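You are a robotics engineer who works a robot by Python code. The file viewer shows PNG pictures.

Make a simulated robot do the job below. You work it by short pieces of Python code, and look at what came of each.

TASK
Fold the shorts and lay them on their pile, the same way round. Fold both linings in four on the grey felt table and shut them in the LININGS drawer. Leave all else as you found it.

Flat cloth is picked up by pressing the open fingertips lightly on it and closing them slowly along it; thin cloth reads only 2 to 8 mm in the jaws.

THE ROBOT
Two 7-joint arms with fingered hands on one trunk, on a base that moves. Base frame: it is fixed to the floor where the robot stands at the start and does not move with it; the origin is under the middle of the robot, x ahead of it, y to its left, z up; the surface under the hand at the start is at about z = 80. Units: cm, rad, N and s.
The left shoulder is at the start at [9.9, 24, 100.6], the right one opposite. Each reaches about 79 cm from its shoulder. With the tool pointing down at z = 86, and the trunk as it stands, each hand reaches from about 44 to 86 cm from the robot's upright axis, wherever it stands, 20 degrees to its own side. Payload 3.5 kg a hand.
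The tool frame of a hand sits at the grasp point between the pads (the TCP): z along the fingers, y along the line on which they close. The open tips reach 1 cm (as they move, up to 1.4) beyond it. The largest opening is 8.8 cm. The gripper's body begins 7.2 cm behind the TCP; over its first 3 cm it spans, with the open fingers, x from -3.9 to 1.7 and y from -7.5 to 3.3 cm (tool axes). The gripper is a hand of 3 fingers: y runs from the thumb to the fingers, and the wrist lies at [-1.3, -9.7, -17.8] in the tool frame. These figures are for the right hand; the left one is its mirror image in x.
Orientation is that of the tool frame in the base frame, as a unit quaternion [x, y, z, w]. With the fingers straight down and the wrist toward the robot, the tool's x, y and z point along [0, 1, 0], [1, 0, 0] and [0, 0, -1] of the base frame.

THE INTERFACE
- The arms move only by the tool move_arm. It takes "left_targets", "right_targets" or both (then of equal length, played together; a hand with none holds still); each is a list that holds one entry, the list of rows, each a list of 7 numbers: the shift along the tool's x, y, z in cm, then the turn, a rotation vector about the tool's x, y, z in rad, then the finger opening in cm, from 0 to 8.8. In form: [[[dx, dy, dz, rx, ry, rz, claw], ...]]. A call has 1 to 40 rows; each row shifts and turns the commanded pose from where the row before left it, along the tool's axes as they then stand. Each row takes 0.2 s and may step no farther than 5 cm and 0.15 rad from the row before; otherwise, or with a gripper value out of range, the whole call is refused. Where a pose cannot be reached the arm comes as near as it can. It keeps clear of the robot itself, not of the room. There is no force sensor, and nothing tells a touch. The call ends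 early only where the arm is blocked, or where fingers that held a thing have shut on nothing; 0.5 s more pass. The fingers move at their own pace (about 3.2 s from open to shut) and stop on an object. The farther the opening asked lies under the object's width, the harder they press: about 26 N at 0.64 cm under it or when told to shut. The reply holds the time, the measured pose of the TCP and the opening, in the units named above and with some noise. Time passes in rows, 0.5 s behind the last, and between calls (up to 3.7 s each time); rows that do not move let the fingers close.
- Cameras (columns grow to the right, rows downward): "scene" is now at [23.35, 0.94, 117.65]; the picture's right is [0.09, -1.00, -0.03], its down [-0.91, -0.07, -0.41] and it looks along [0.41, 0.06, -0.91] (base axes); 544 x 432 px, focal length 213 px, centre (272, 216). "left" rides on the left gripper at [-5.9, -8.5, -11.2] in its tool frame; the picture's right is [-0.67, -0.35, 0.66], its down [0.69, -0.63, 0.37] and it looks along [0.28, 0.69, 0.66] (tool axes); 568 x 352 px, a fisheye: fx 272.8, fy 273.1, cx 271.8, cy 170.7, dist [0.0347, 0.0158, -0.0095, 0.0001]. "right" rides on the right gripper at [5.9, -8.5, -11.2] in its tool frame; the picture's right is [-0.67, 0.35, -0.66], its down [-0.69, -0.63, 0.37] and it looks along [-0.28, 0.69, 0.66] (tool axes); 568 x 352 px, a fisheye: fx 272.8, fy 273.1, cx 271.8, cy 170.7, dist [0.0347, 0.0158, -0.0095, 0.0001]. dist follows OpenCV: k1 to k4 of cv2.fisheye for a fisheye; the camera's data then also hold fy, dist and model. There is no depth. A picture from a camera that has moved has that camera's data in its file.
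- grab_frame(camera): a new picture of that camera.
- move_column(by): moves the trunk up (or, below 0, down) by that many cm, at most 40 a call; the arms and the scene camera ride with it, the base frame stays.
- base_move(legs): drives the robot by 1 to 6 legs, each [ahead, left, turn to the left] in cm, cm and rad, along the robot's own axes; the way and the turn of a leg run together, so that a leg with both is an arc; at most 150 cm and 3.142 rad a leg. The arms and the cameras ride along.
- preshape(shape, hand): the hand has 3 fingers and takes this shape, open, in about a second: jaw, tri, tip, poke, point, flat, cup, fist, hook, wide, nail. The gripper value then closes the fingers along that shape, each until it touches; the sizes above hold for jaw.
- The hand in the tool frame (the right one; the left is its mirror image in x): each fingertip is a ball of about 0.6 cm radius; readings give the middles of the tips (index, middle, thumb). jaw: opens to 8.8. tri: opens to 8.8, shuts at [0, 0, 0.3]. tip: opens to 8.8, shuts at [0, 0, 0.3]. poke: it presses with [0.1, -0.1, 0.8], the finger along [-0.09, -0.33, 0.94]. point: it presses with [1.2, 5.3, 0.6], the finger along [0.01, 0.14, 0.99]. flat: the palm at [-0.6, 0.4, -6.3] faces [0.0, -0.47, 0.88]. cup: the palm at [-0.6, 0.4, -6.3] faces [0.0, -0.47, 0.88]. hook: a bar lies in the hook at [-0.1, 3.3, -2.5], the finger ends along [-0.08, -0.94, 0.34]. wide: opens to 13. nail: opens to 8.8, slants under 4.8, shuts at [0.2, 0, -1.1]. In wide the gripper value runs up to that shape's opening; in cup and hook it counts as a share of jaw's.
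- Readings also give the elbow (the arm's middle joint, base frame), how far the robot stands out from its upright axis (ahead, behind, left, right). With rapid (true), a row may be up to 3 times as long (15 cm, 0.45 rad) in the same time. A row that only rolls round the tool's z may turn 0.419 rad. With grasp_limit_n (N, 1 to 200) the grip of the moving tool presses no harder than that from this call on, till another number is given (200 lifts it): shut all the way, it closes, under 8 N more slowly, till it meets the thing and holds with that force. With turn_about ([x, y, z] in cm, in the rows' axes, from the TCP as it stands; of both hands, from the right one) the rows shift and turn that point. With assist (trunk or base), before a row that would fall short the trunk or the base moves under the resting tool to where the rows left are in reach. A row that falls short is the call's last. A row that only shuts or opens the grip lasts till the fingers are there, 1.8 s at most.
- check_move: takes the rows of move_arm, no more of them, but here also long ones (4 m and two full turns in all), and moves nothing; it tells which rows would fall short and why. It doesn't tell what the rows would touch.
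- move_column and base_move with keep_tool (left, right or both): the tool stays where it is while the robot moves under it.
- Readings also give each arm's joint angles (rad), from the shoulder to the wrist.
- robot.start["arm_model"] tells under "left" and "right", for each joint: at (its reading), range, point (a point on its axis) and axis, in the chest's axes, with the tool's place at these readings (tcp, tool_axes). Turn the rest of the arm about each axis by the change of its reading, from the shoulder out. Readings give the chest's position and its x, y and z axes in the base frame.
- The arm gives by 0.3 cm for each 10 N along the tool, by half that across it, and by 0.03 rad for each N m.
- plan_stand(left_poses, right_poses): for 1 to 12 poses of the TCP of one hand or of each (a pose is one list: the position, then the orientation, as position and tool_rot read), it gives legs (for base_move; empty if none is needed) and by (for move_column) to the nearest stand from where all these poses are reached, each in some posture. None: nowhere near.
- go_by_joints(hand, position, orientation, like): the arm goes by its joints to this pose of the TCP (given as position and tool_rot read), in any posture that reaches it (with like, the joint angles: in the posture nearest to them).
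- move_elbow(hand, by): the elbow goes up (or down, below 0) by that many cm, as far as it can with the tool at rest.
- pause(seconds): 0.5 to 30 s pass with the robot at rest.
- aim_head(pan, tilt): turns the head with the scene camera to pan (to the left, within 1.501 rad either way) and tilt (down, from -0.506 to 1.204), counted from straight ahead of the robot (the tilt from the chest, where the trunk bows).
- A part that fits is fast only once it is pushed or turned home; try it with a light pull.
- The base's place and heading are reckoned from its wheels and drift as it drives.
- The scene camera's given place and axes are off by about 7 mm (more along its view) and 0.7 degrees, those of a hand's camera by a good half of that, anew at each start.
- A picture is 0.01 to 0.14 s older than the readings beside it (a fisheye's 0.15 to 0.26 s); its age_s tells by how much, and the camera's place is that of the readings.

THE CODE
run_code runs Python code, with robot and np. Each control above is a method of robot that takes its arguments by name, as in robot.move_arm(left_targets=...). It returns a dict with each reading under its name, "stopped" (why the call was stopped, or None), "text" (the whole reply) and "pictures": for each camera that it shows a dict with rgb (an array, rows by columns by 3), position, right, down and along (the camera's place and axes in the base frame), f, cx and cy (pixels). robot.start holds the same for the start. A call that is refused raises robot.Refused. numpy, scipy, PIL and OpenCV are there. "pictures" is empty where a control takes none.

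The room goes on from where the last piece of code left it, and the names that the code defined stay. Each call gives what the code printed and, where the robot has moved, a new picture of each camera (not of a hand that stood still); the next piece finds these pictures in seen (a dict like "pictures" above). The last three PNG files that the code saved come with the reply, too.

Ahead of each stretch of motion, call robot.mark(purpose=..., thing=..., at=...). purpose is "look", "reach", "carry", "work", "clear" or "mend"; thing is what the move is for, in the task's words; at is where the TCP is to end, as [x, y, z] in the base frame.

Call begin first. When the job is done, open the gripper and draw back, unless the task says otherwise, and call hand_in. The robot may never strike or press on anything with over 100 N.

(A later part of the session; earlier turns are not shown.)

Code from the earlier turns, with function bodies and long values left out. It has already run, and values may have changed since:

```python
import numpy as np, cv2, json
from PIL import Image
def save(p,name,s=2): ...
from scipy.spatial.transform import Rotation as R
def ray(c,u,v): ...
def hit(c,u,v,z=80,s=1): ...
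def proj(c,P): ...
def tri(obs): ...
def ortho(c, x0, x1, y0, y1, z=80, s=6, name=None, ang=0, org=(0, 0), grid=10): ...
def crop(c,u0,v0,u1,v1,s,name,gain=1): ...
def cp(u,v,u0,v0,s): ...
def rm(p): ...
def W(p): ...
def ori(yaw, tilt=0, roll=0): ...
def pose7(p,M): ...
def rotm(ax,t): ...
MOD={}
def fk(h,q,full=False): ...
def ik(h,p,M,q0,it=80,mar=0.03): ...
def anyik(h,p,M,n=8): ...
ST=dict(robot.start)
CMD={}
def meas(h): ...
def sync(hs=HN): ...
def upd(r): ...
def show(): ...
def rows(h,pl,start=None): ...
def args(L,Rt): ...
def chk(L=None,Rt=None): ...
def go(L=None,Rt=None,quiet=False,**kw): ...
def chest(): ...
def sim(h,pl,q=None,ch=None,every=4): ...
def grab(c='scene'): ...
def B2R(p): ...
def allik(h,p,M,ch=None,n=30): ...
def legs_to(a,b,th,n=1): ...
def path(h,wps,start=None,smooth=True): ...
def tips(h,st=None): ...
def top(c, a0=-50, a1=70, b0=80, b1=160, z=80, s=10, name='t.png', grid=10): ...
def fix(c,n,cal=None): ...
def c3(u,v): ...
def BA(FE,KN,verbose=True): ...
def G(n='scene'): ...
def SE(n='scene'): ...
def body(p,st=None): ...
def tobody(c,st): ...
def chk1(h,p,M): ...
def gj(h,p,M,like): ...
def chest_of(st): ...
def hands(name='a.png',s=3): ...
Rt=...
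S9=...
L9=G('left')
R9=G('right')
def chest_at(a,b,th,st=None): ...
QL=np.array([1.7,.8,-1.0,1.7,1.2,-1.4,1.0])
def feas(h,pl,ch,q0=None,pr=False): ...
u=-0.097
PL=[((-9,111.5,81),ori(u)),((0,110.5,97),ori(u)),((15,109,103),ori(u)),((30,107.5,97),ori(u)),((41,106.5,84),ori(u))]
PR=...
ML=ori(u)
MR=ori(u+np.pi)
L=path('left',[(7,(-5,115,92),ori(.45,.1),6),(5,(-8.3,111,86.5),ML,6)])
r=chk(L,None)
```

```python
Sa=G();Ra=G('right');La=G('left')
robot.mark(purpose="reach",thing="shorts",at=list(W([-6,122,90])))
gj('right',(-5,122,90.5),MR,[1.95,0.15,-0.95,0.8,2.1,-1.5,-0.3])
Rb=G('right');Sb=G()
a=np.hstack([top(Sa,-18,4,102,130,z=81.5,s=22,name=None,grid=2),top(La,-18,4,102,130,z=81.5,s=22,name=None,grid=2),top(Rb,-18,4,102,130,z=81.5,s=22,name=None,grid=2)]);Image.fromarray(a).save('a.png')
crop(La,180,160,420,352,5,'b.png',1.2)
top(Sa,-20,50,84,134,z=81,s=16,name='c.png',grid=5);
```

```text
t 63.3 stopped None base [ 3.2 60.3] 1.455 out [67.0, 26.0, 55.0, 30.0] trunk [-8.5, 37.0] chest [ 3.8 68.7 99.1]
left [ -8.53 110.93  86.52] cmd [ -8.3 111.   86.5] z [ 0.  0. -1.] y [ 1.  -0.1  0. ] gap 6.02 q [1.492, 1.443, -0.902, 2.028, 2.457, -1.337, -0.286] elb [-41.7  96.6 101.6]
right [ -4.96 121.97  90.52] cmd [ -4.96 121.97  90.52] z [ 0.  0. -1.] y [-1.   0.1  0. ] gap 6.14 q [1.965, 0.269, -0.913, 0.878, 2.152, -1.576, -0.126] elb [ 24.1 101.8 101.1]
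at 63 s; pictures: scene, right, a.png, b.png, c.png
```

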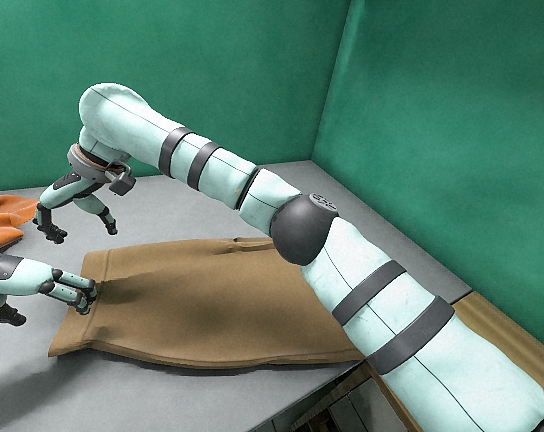

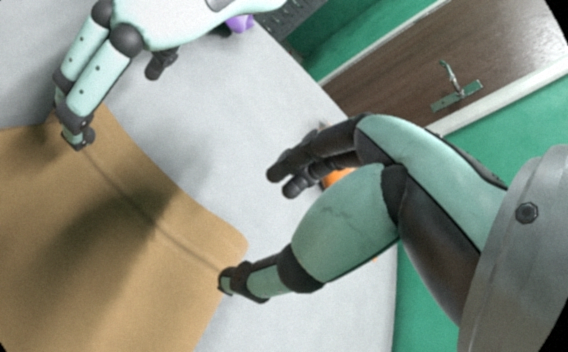

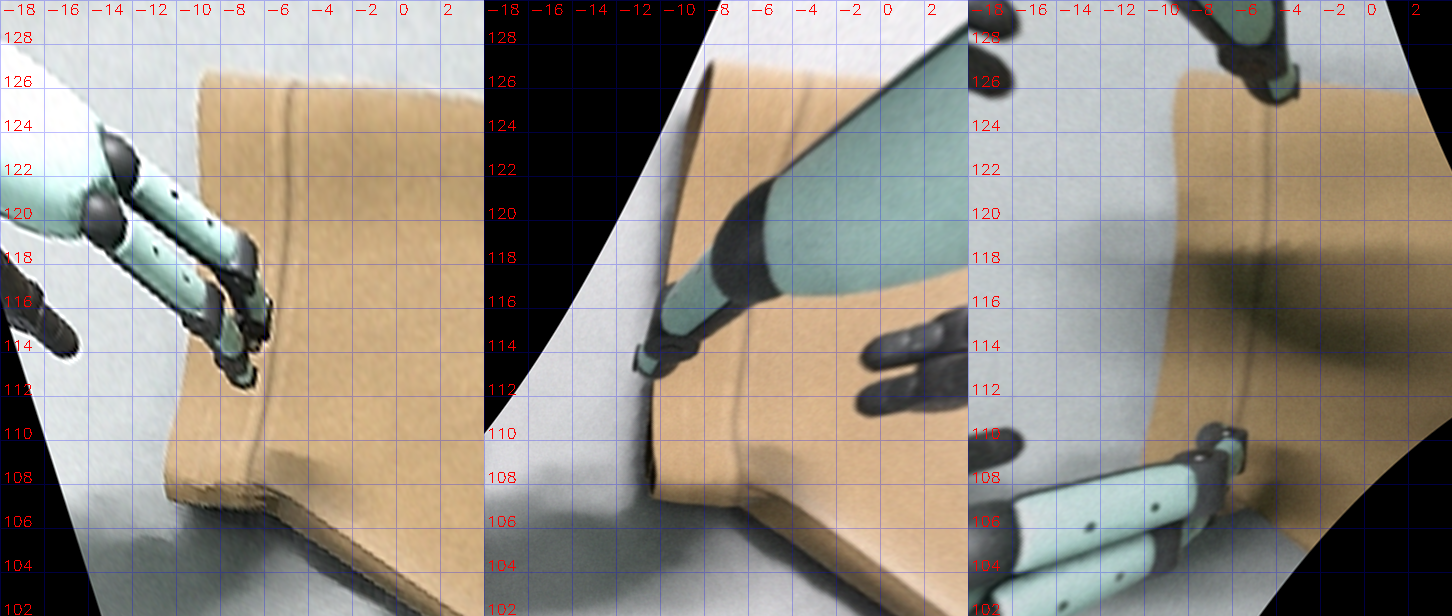

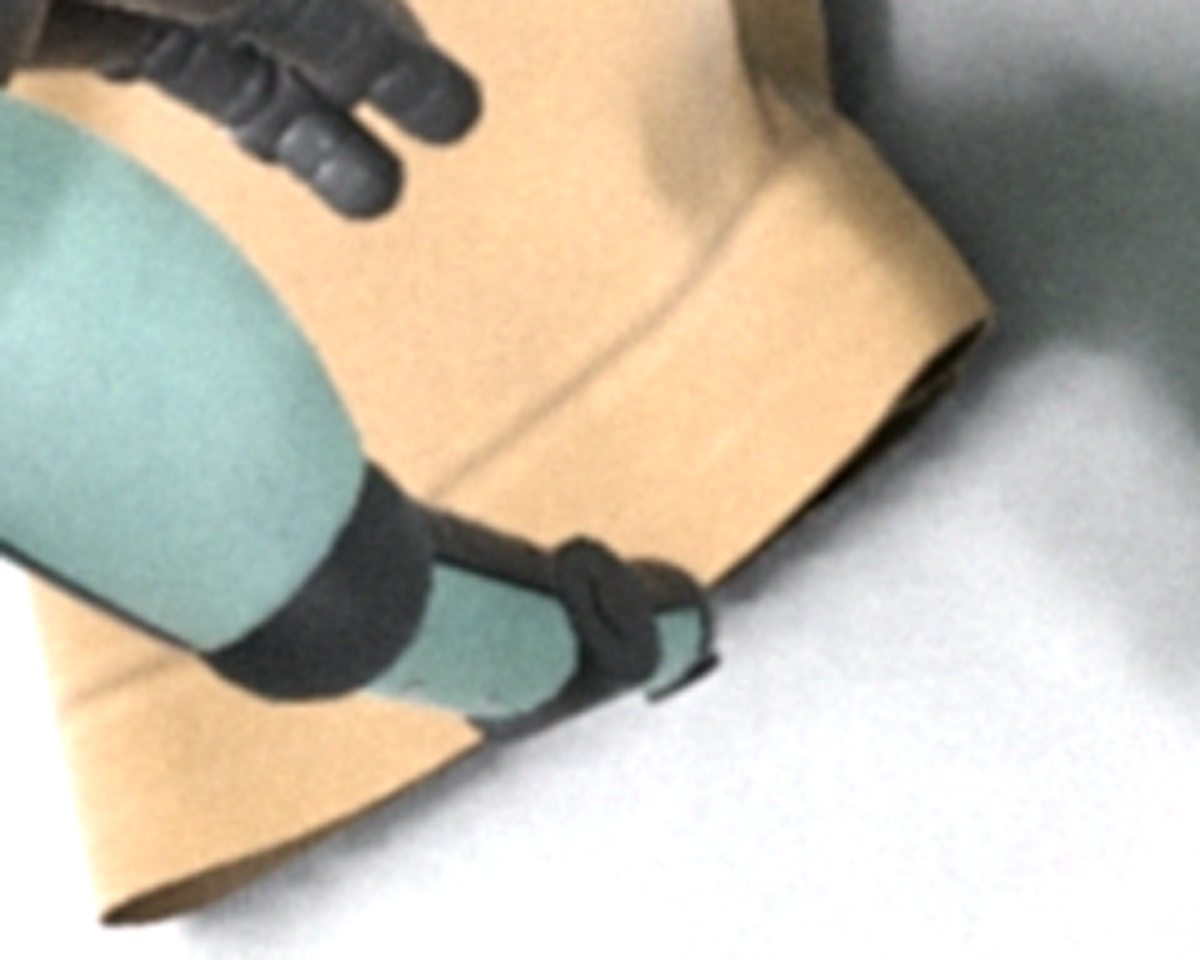

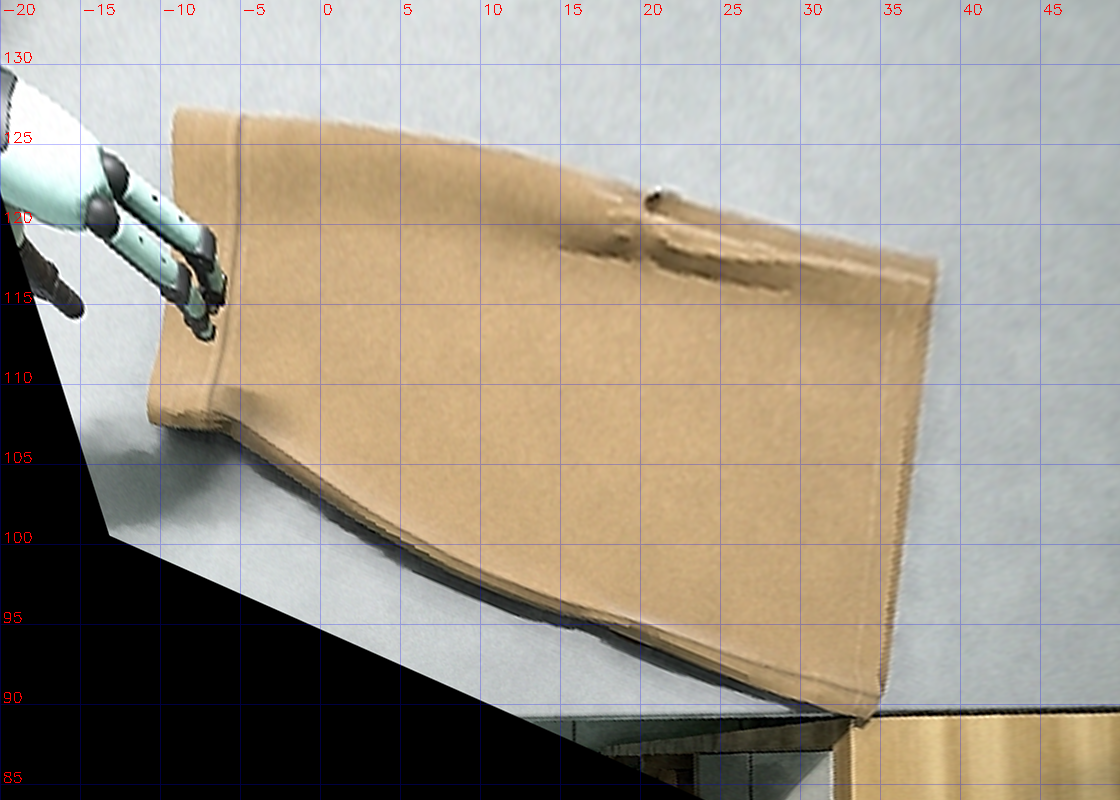

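```python
MLg=ori(u,0.08);MRg=ori(u+np.pi,-0.08)
pL=np.array([-8.2,111.3,81.0]);pR=np.array([-7.0,121.3,81.0])
L=path('left',[(6,pL+[0,0,3.5],MLg,5.2),(4,pL,MLg,5.2),(1,pL,MLg,5.2),(12,pL-[0,0,.2],MLg,0),(3,None,None,0)])
Rt=path('right',[(6,pR+[0,0,4],MRg,5.2),(4,pR,MRg,5.2),(1,pR,MRg,5.2),(12,pR-[0,0,.2],MRg,0),(3,None,None,0)])
r=chk(L,Rt)
if 'every row' in r['text']:
    robot.mark(purpose="reach",thing="shorts",at=list(W(pR)))
    go(L,Rt);hands('a.png')
```

```text
left_targets 26 maxstep 1.17 0.013
right_targets 26 maxstep 1.31 0.013
every row is in reach
left fingertips at the last pose, as now bent (base frame): [[37.2, 104.0, 80.7], [37.9, 105.3, 80.7], [31.1, 107.8, 80.2]]
right fingertips at the last pose, as now bent (base frame): [[35.8, 116.1, 80.1], [36.6, 117.5, 80.1], [42.5, 113.3, 80.8]]
t 71.4 stopped None base [ 3.2 60.3] 1.455 out [66.0, 26.0, 56.0, 31.0] trunk [-8.5, 37.0] chest [ 3.9 68.5 99.1]
left [ -8.25 111.18  81.27] cmd [ -8.2 111.3  80.8] z [ 0.09 -0.   -1.  ] y [ 0.99 -0.1   0.09] gap 0.84 q [1.306, 1.415, -0.881, 2.016, 2.379, -1.176, -0.464] elb [-42.4  96.   98.4]
right [ -7.   121.26  81.1 ] cmd [ -7.  121.3  80.8] z [ 0.08 -0.   -1.  ] y [-0.99  0.09 -0.08] gap 0.47 q [1.857, 0.148, -0.979, 0.815, 2.002, -1.475, -0.201] elb [ 21.7 101.3  96.6]
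at 72 s; pictures: scene, right, left, a.png
```

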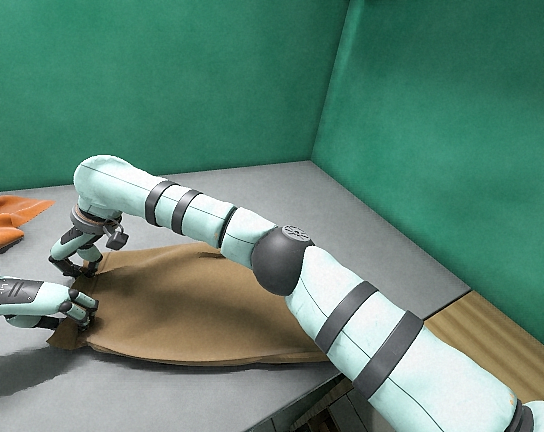

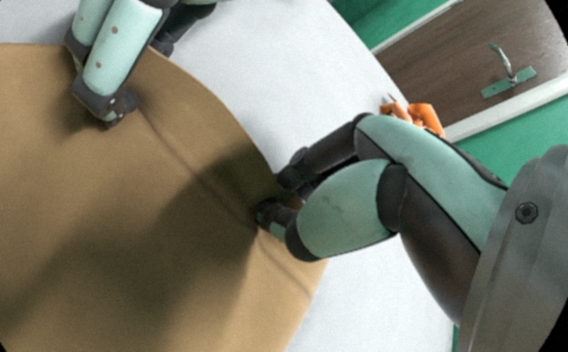

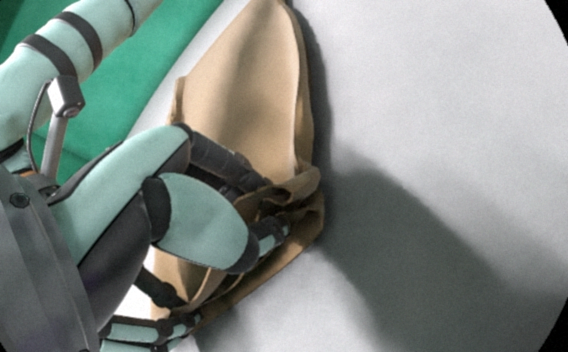

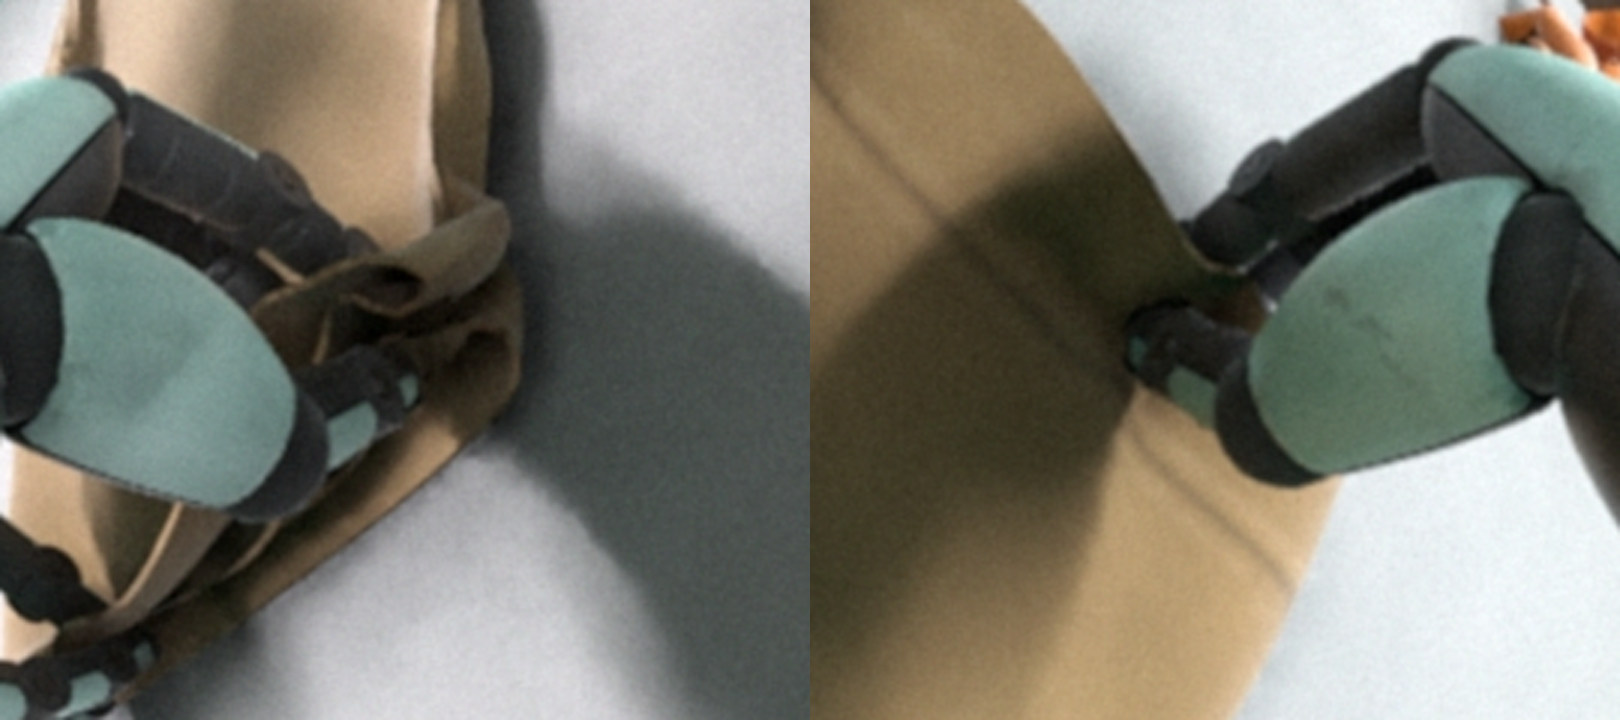

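```python
robot.mark(purpose="work",thing="shorts",at=list(W([41,112,84])))
U=np.array([np.cos(u),np.sin(u),0]);Z=np.array([0,0,1.])
L=path('left',[(7,pL+U*3+Z*9.5,ML,0)]);Rt=path('right',[(7,pR+U*3+Z*9.5,MR,0)])
r=chk(L,Rt)
if 'every row' in r['text']:
    go(L,Rt);save(grab('left'),'a.png',3)
```

```text
left_targets 7 maxstep 1.95 0.011
right_targets 7 maxstep 1.95 0.011
every row is in reach
left fingertips at the last pose, as now bent (base frame): [[37.8, 103.8, 90.2], [38.2, 105.2, 90.3], [36.9, 104.7, 90.6]]
right fingertips at the last pose, as now bent (base frame): [[40.9, 113.6, 90.2], [41.9, 114.7, 90.3], [41.6, 113.8, 90.7]]
t 73.8 stopped None base [ 3.2 60.3] 1.455 out [66.0, 26.0, 53.0, 30.0] trunk [-8.5, 37.0] chest [ 3.9 68.8 99. ]
left [ -5.4  110.94  90.58] cmd [ -5.21 111.01  90.5 ] z [ 0.  0. -1.] y [ 1.   -0.09  0.  ] gap 0.7 q [1.632, 1.363, -0.902, 1.995, 2.482, -1.412, -0.129] elb [-39.5  98.8 102.6]
right [ -3.96 120.97  90.56] cmd [ -4.01 121.01  90.5 ] z [ 0. -0. -1.] y [-1.    0.09 -0.  ] gap 0.15 q [1.944, 0.325, -0.925, 0.99, 2.162, -1.576, -0.08] elb [ 26.  102.1 100.7]
at 74 s; pictures: scene, right, left, a.png
```

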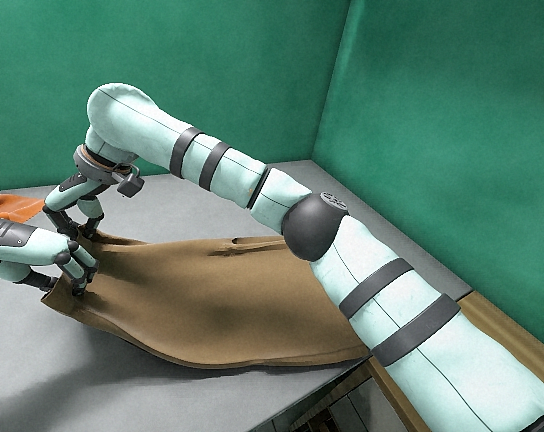

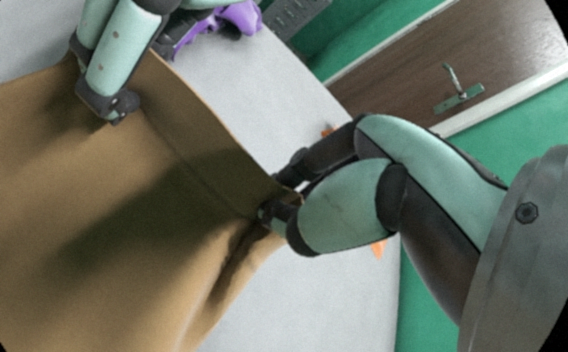

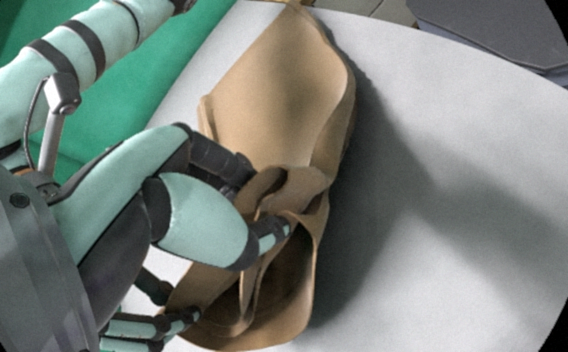

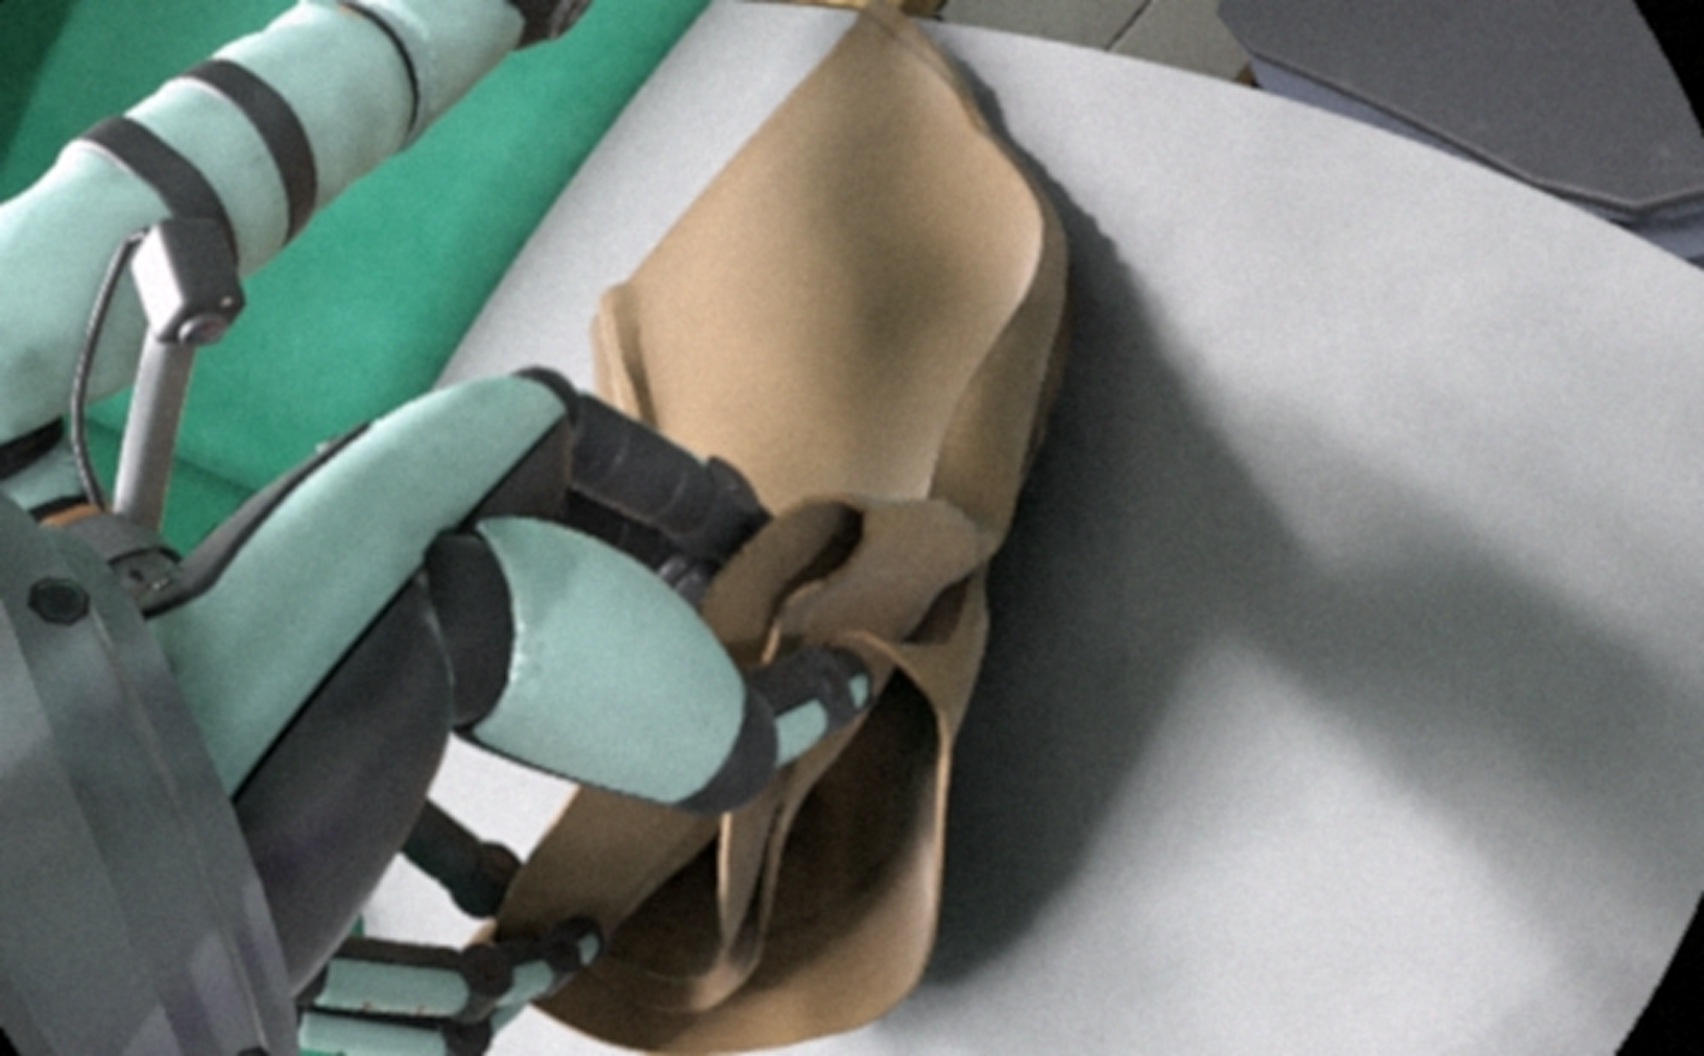

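```python
arc=[(4,12,99,0),(5,23,102.5,.05),(5,35,98.5,.1),(5,44,89.5,.2),(4,47.7,84,.3)]
L=path('left',[(n,[*(pL+U*s)[:2],z],ori(u,-t*.4),0) for n,s,z,t in arc])
Rt=path('right',[(n,[*(pR+U*s)[:2],z],ori(u+np.pi,t),0) for n,s,z,t in arc])
r=chk(L,Rt)
if 'every row' in r['text']:
    go(L,Rt);Sc=G();save(Sc,'a.png',2);hands('b.png')
```

```text
left_targets 23 maxstep 3.67 0.01
right_targets 23 maxstep 3.67 0.025
left hand would fall short: row 18, 19, 20, 21, 22, 23 (row 18: the arm would meet the robot's body; short by 0.5 cm and 0.0 rad; no clear posture reaches the last pose from here; it does with the base 14.1 cm ahead and -14.1 to the left; with assist the robot looks for a place from which the rows are in reach)
left fingertips at the last pose, as now bent (base frame): [[77.2, 83.0, 83.6], [77.7, 84.3, 83.7], [76.5, 83.9, 84.2]]
right fingertips at the last pose, as now bent (base frame): [[80.4, 93.0, 84.0], [81.9, 93.9, 84.1], [81.1, 93.1, 84.4]]
at 74 s; pictures: scene
```

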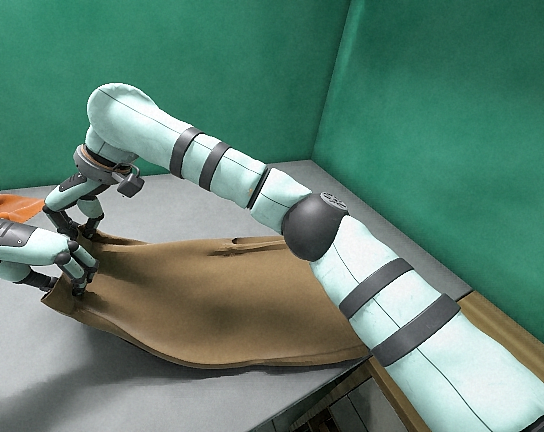

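```python
L=path('left',[(n,[*(pL+U*s)[:2],z],ori(u,-t*.4),0) for n,s,z,t in [(5,12,99,0),(6,24,102.5,.05)]])
Rt=path('right',[(n,[*(pR+U*s)[:2],z],ori(u+np.pi,t),0) for n,s,z,t in [(5,12,99,0),(6,24,102.5,.05)]])
r=chk(L,Rt)
if 'every row' in r['text']:
    go(L,Rt)
    upd(robot.base_move(legs=legs_to(2,61,1.08),keep_tool='both'));sync();show()
    upd(robot.aim_head(pan=0.0,tilt=0.4))
    Sc=G();save(Sc,'a.png',2);save(grab('left'),'b.png',2)
```

```text
left_targets 11 maxstep 2.93 0.003
right_targets 11 maxstep 2.93 0.008
every row is in reach
left fingertips at the last pose, as now bent (base frame): [[56.3, 93.9, 102.2], [56.8, 95.3, 102.3], [55.5, 94.9, 102.7]]
right fingertips at the last pose, as now bent (base frame): [[59.4, 103.9, 102.2], [60.9, 104.9, 102.5], [60.0, 104.1, 102.8]]
t 76.5 stopped None base [ 3.2 60.3] 1.455 out [66.0, 26.0, 35.0, 41.0] trunk [-8.5, 37.0] chest [ 4.  68.7 99. ]
left [ 15.63 108.89 102.6 ] cmd [ 15.69 108.98 102.5 ] z [-0.03  0.   -1.  ] y [ 1.   -0.09 -0.03] gap 0.68 q [2.185, 0.742, -1.072, 1.527, 2.459, -1.536, 0.274] elb [-19.9 105.4 110.8]
right [ 17.07 118.97 102.61] cmd [ 16.89 118.98 102.5 ] z [-0.05  0.01 -1.  ] y [-0.99  0.09  0.05] gap 0.15 q [1.927, 0.855, -0.763, 1.239, 2.602, -1.943, 0.003] elb [ 41.1  98.4 105. ]
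t 79.6 stopped None base [ 2.2 61.2] 1.159 out [69.0, 26.0, 47.0, 30.0] trunk [-8.4, 37.0] chest [ 5.3 68.6 99. ]
left [ 15.58 108.95 102.64] cmd [ 15.58 108.95 102.64] z [-0.02  0.01 -1.  ] y [ 0.99 -0.1  -0.02] gap 0.68 q [2.122, 1.199, -1.066, 1.861, 2.468, -1.497, 0.429] elb [-20.6 110.5 110.8]
right [ 16.98 119.1  102.66] cmd [ 16.98 119.1  102.66] z [-0.05  0.   -1.  ] y [-0.99  0.1   0.05] gap 0.15 q [2.189, 0.302, -0.782, 0.579, 2.597, -2.072, -0.26] elb [ 33.2  93.3 108.3]
at 81 s; pictures: scene, right, left, a.png, b.png
```

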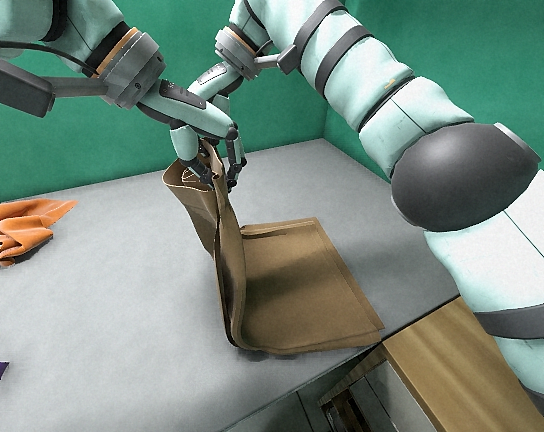

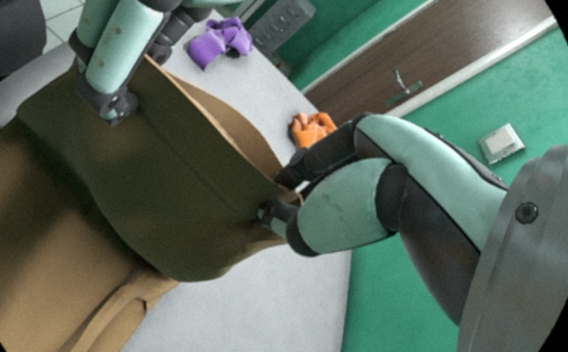

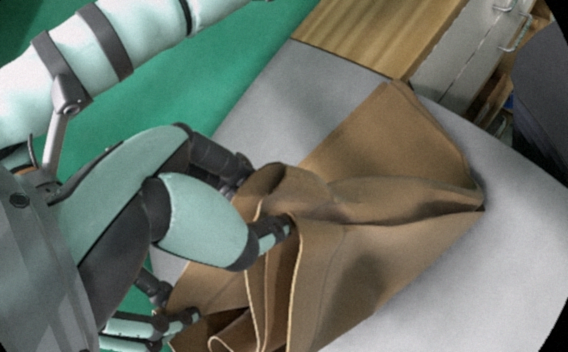

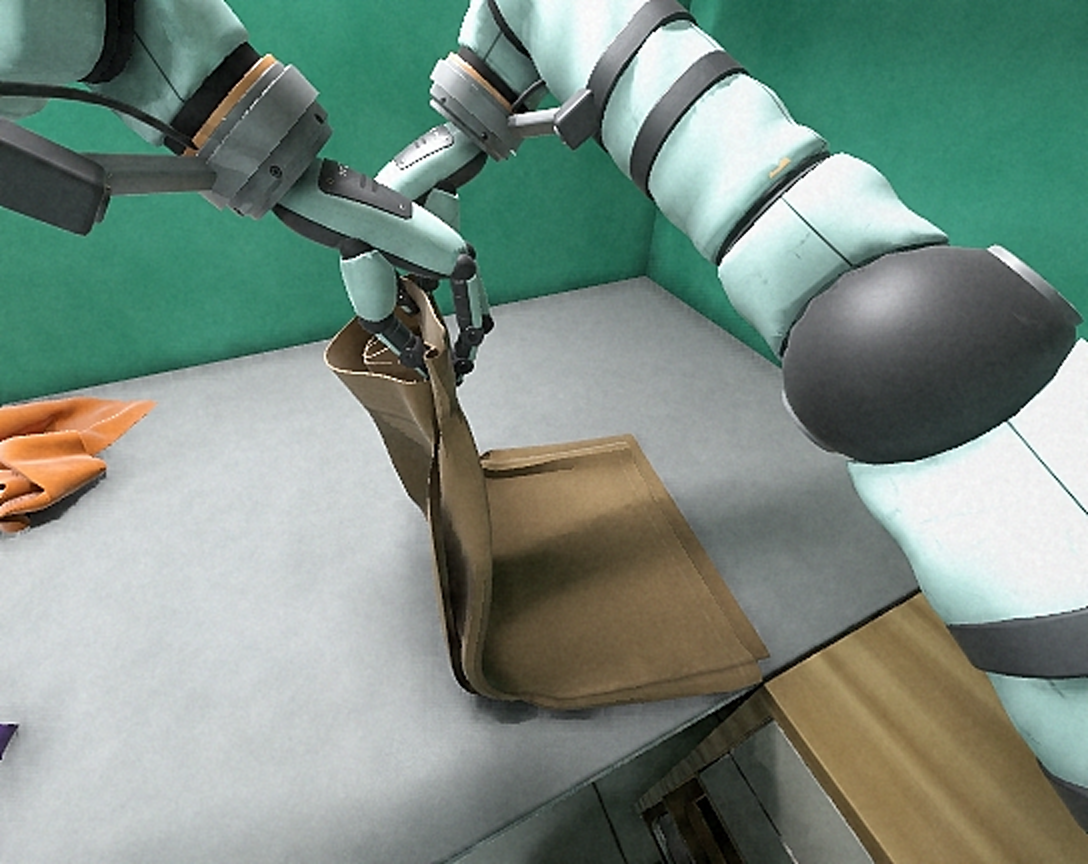

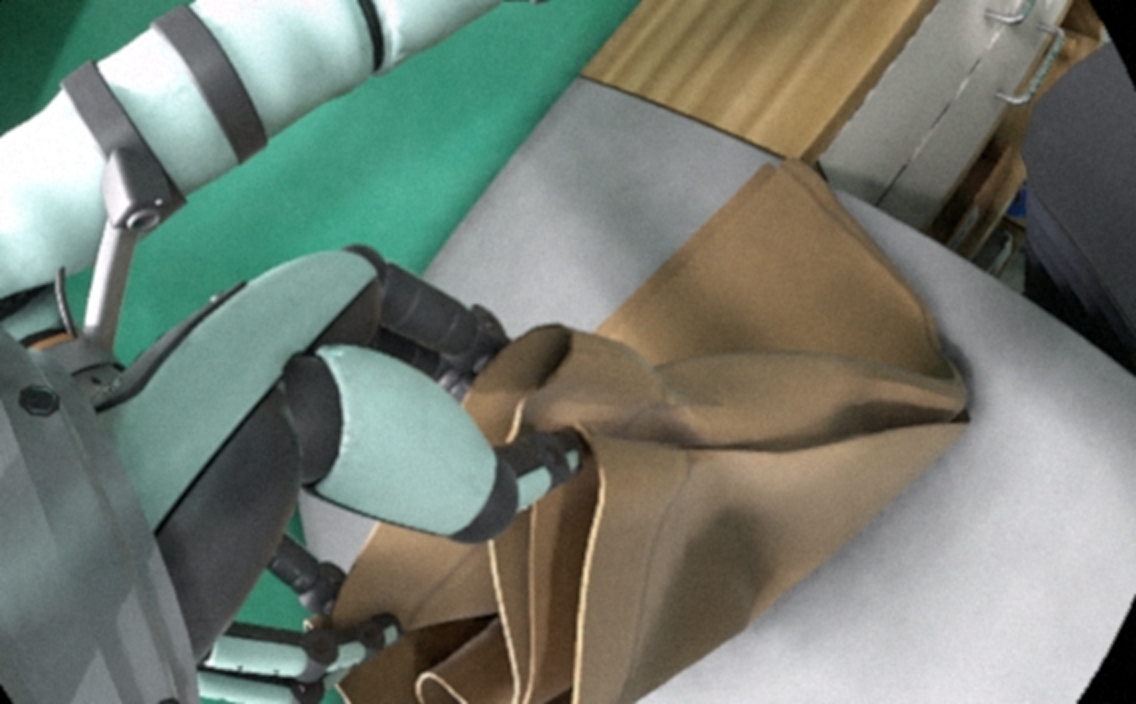

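```python
arc=[(5,35.5,98.5,.1),(5,44.3,89.5,.2),(4,48,84,.3)]
L=path('left',[(n,[*(pL+U*s)[:2],z],ori(u,-t*.8),0) for n,s,z,t in arc])
Rt=path('right',[(n,[*(pR+U*s)[:2],z],ori(u+np.pi,t*.8),0) for n,s,z,t in arc])
r=chk(L,Rt)
if 'every row' in r['text']:
    go(L,Rt);Sc=G();save(Sc,'a.png',2);hands('b.png')
```

```text
left_targets 14 maxstep 2.91 0.02
right_targets 14 maxstep 2.88 0.02
every row is in reach
left fingertips at the last pose, as now bent (base frame): [[77.6, 82.8, 83.4], [78.1, 84.1, 83.5], [76.9, 83.8, 84.0]]
right fingertips at the last pose, as now bent (base frame): [[80.5, 92.7, 83.7], [82.1, 93.5, 83.9], [81.2, 92.8, 84.2]]
t 84.1 stopped None base [ 2.2 61.2] 1.159 out [78.0, 26.0, 30.0, 37.0] trunk [-8.4, 37.0] chest [ 5.5 68.6 99. ]
left [ 39.75 106.6   83.97] cmd [ 39.57 106.65  84.  ] z [-0.24  0.02 -0.97] y [ 0.97 -0.1  -0.24] gap 0.68 q [2.065, 0.253, -1.304, 1.014, 2.098, -1.422, 0.346] elb [  5.8 106.4 102.7]
right [ 40.98 116.6   83.89] cmd [ 40.77 116.65  84.  ] z [-0.24  0.02 -0.97] y [-0.97  0.09  0.24] gap 0.11 q [1.628, 0.621, -0.527, 0.663, 2.608, -2.224, -0.665] elb [46.8 88.6 94.8]
at 84 s; pictures: scene, right, left, a.png, b.png
```

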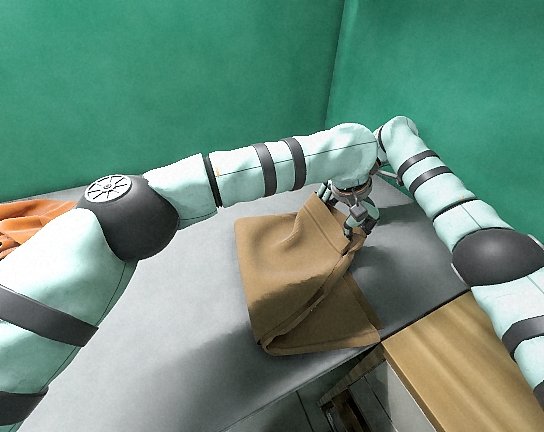

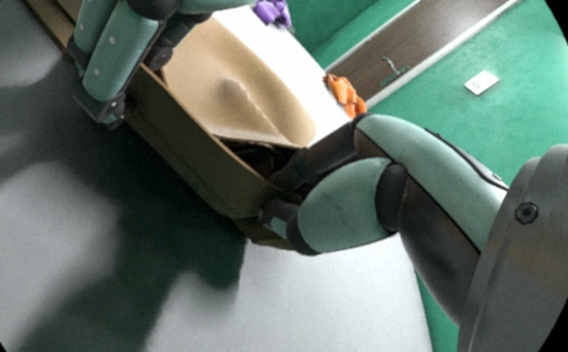

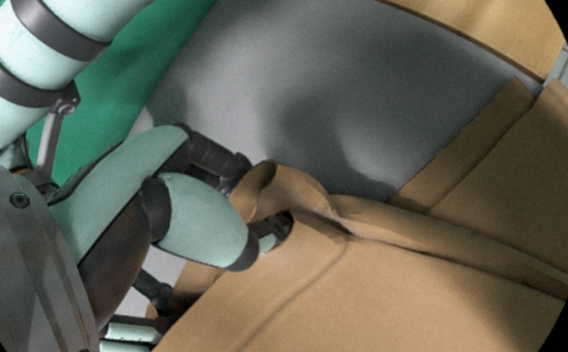

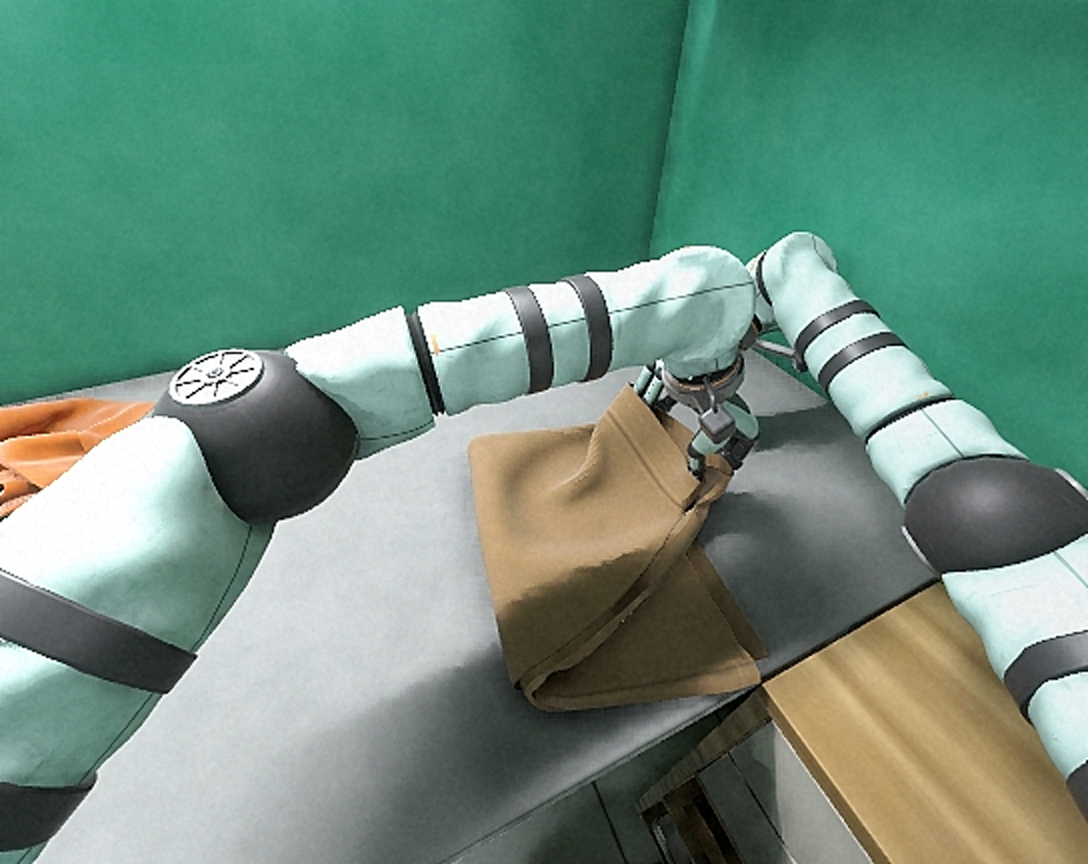

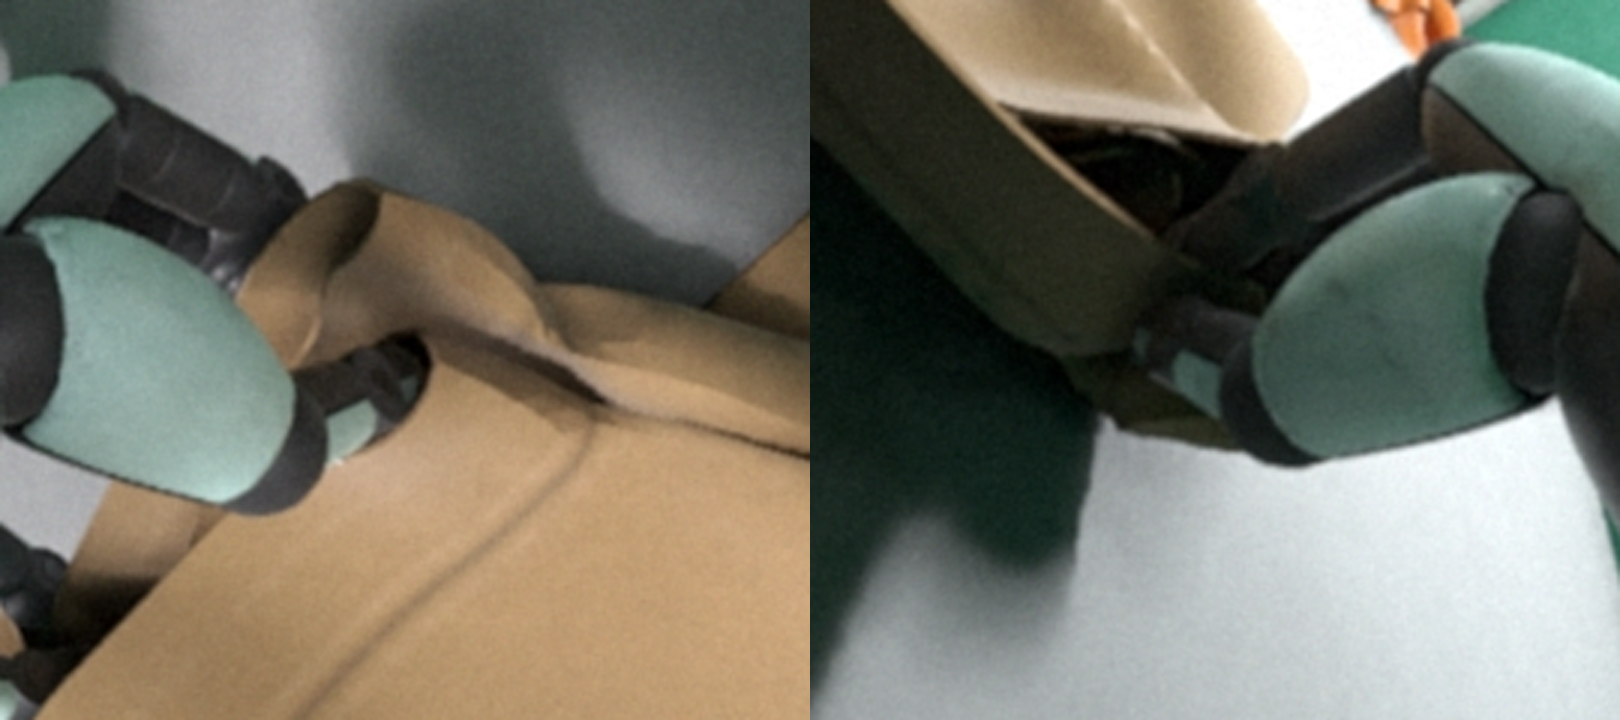

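```python
robot.mark(purpose="clear",thing="shorts",at=list(W([45,114,94])))
l0=CMD['left'][0];r0=CMD['right'][0]
L=path('left',[(5,l0+U*1.3,None,2.8),(3,l0+U*4.5+Z*1.8,ori(u,-.15),3),(5,l0+U*4.5+Z*10+[0,-1,0],ori(u,0),5)])
Rt=path('right',[(5,r0+U*1.3,None,2.8),(3,r0+U*4.5+Z*1.8+[0,-1,0],ori(u+np.pi,.1),3),(5,r0+U*4.5+Z*10+[0,-2,0],ori(u+np.pi-.2,0),5)])
r=chk(L,Rt)
if 'every row' in r['text']:
    go(L,Rt);Sc=G();save(Sc,'a.png',2);top(Sc,5,55,84,130,z=82,s=18,name='b.png',grid=5)
```

```text
left_targets 13 maxstep 2.13 0.03
right_targets 13 maxstep 2.13 0.047
every row is in reach
left fingertips at the last pose, as now bent (base frame): [[81.4, 79.7, 93.6], [81.8, 81.1, 93.7], [80.5, 80.7, 94.0]]
right fingertips at the last pose, as now bent (base frame): [[83.9, 88.9, 93.5], [85.5, 89.5, 93.9], [84.4, 88.9, 94.1]]
t 88.3 stopped None base [ 2.2 61.2] 1.159 out [74.0, 26.0, 30.0, 42.0] trunk [-8.4, 37.0] chest [ 5.5 68.6 99. ]
left [ 44.21 105.18  93.94] cmd [ 44.05 105.22  94.  ] z [-0.01 -0.   -1.  ] y [ 1.  -0.1 -0. ] gap 4.86 q [2.18, 0.25, -1.19, 0.951, 2.105, -1.316, 0.304] elb [  6.3 105.1 106.5]
right [ 45.21 114.13  93.91] cmd [ 45.25 114.22  94.  ] z [-0. -0. -1.] y [-0.96  0.29  0.  ] gap 5.0 q [1.761, 0.824, -0.616, 0.902, 2.604, -2.264, -0.291] elb [ 50.3  86.1 100.5]
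at 88 s; pictures: scene, right, left, a.png, b.png
```

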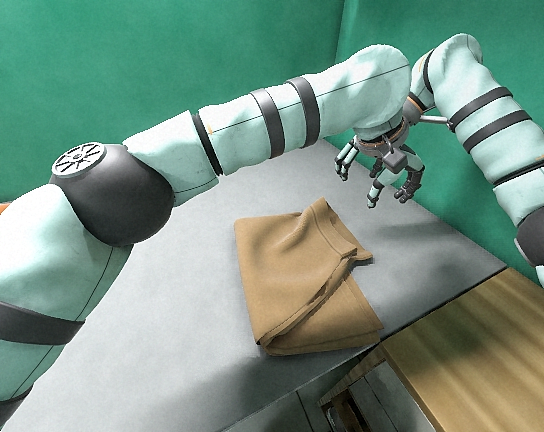

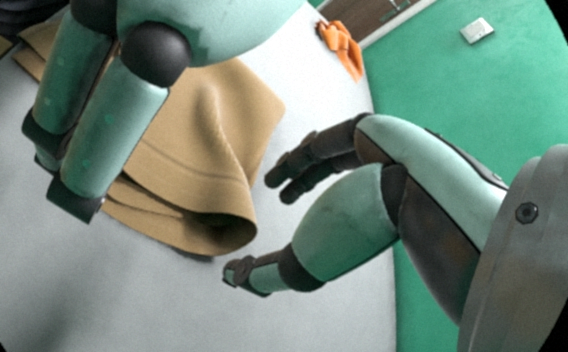

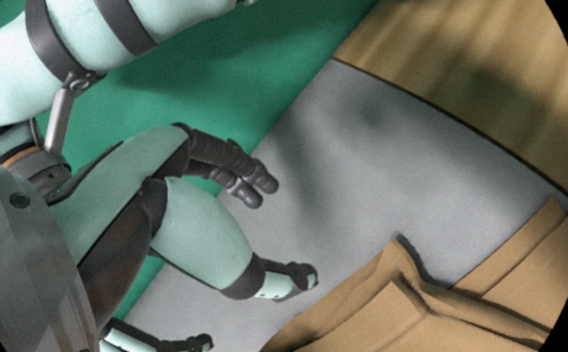

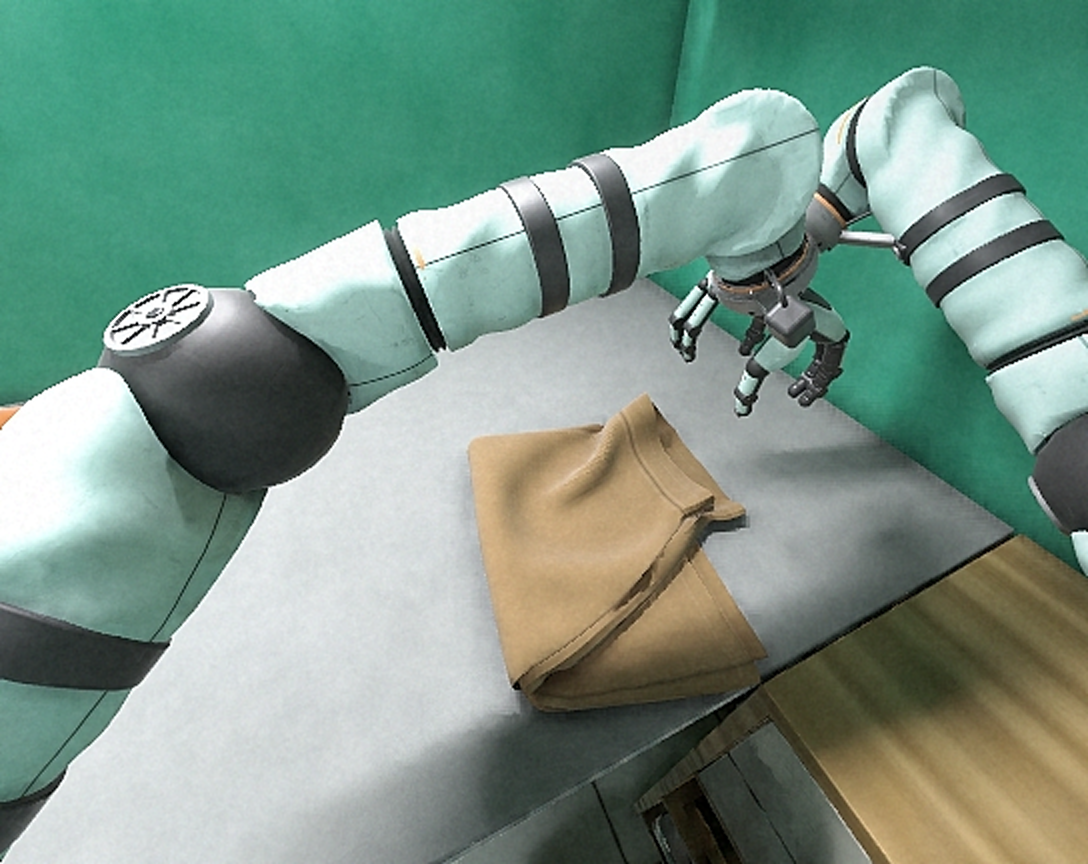

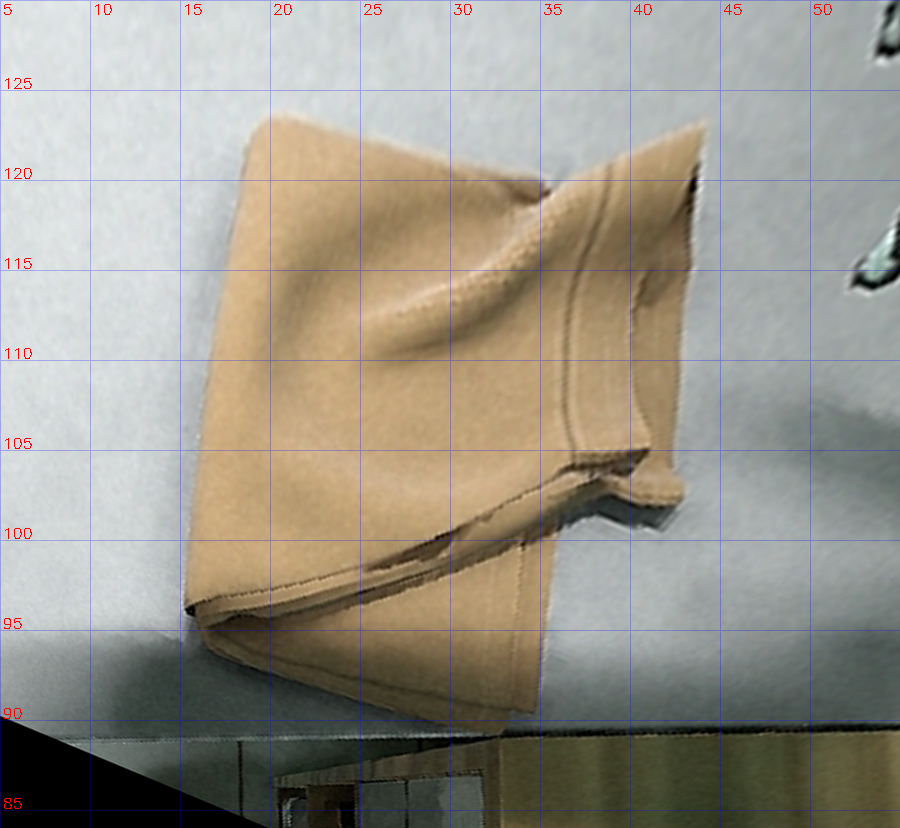

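```python
u2=-0.135
gl=np.array([21.5,118.3,81.5]);gr=np.array([19,100,81.5])
res=[]
for a in (-34,-28,-22,-16):
  for b in (58,62):
    for th in (.3,.5,.7):
        ch=chest_at(a,b,th)
        fl=feas('left',[(gl+[0,0,8],ori(u2,.2)),(gl,ori(u2,.2)),(gl,ori(u2,.5)),(gl+[5,0,15],ori(u2,.3))],ch)
        fr=feas('right',[(gr+[0,0,8],ori(u2,.2)),(gr,ori(u2,.2)),(gr,ori(u2,.5)),(gr+[5,0,15],ori(u2,.3))],ch)
        print(a,b,th,[float(x) for x in fl],[float(x) for x in fr])
```

```text
-34 58 0.3 [0.02, 0.7, 93.0] [5.24, 0.03, 97.0]
-34 58 0.5 [0.02, 0.27, 91.0] [1.28, 0.15, 96.0]
-34 58 0.7 [3.73, 0.03, 92.0] [0.02, 0.07, 93.0]
-34 62 0.3 [0.01, 0.85, 94.0] [2.51, 0.03, 97.0]
-34 62 0.5 [0.02, 0.73, 91.0] [0.01, 0.26, 94.0]
-34 62 0.7 [1.75, 0.03, 90.0] [0.02, 0.03, 100.0]
-28 58 0.3 [0.01, 0.45, 97.0] [6.22, 0.03, 98.0]
-28 58 0.5 [0.02, 0.8, 91.0] [0.07, 0.14, 95.0]
-28 58 0.7 [0.02, 0.39, 90.0] [0.02, 0.03, 103.0]
-28 62 0.3 [0.02, 0.67, 98.0] [0.9, 0.03, 98.0]
-28 62 0.5 [0.01, 0.89, 92.0] [0.37, 0.03, 91.0]
-28 62 0.7 [0.02, 0.77, 89.0] [0.02, 0.03, 109.0]
-22 58 0.3 [0.02, 0.03, 100.0] [4.5, 0.03, 98.0]
-22 58 0.5 [0.01, 0.74, 93.0] [0.02, 0.07, 96.0]
-22 58 0.7 [0.01, 0.81, 90.0] [0.01, 0.03, 108.0]
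-22 62 0.3 [0.01, 0.03, 102.0] [1.29, 0.03, 99.0]
-22 62 0.5 [0.02, 0.78, 95.0] [0.01, 0.03, 105.0]
-22 62 0.7 [0.02, 0.9, 90.0] [0.02, 0.03, 113.0]
-16 58 0.3 [0.69, 0.03, 102.0] [6.09, 0.03, 100.0]
-16 58 0.5 [0.02, 0.43, 97.0] [1.12, 0.03, 101.0]
-16 58 0.7 [0.02, 0.76, 91.0] [0.01, 0.03, 109.0]
-16 62 0.3 [0.02, 0.03, 102.0] [2.79, 0.03, 103.0]
-16 62 0.5 [0.01, 0.64, 99.0] [0.18, 0.03, 108.0]
-16 62 0.7 [0.02, 0.77, 91.0] [0.0, 0.03, 112.0]
at 88 s; pictures: none, as the robot has not moved
```

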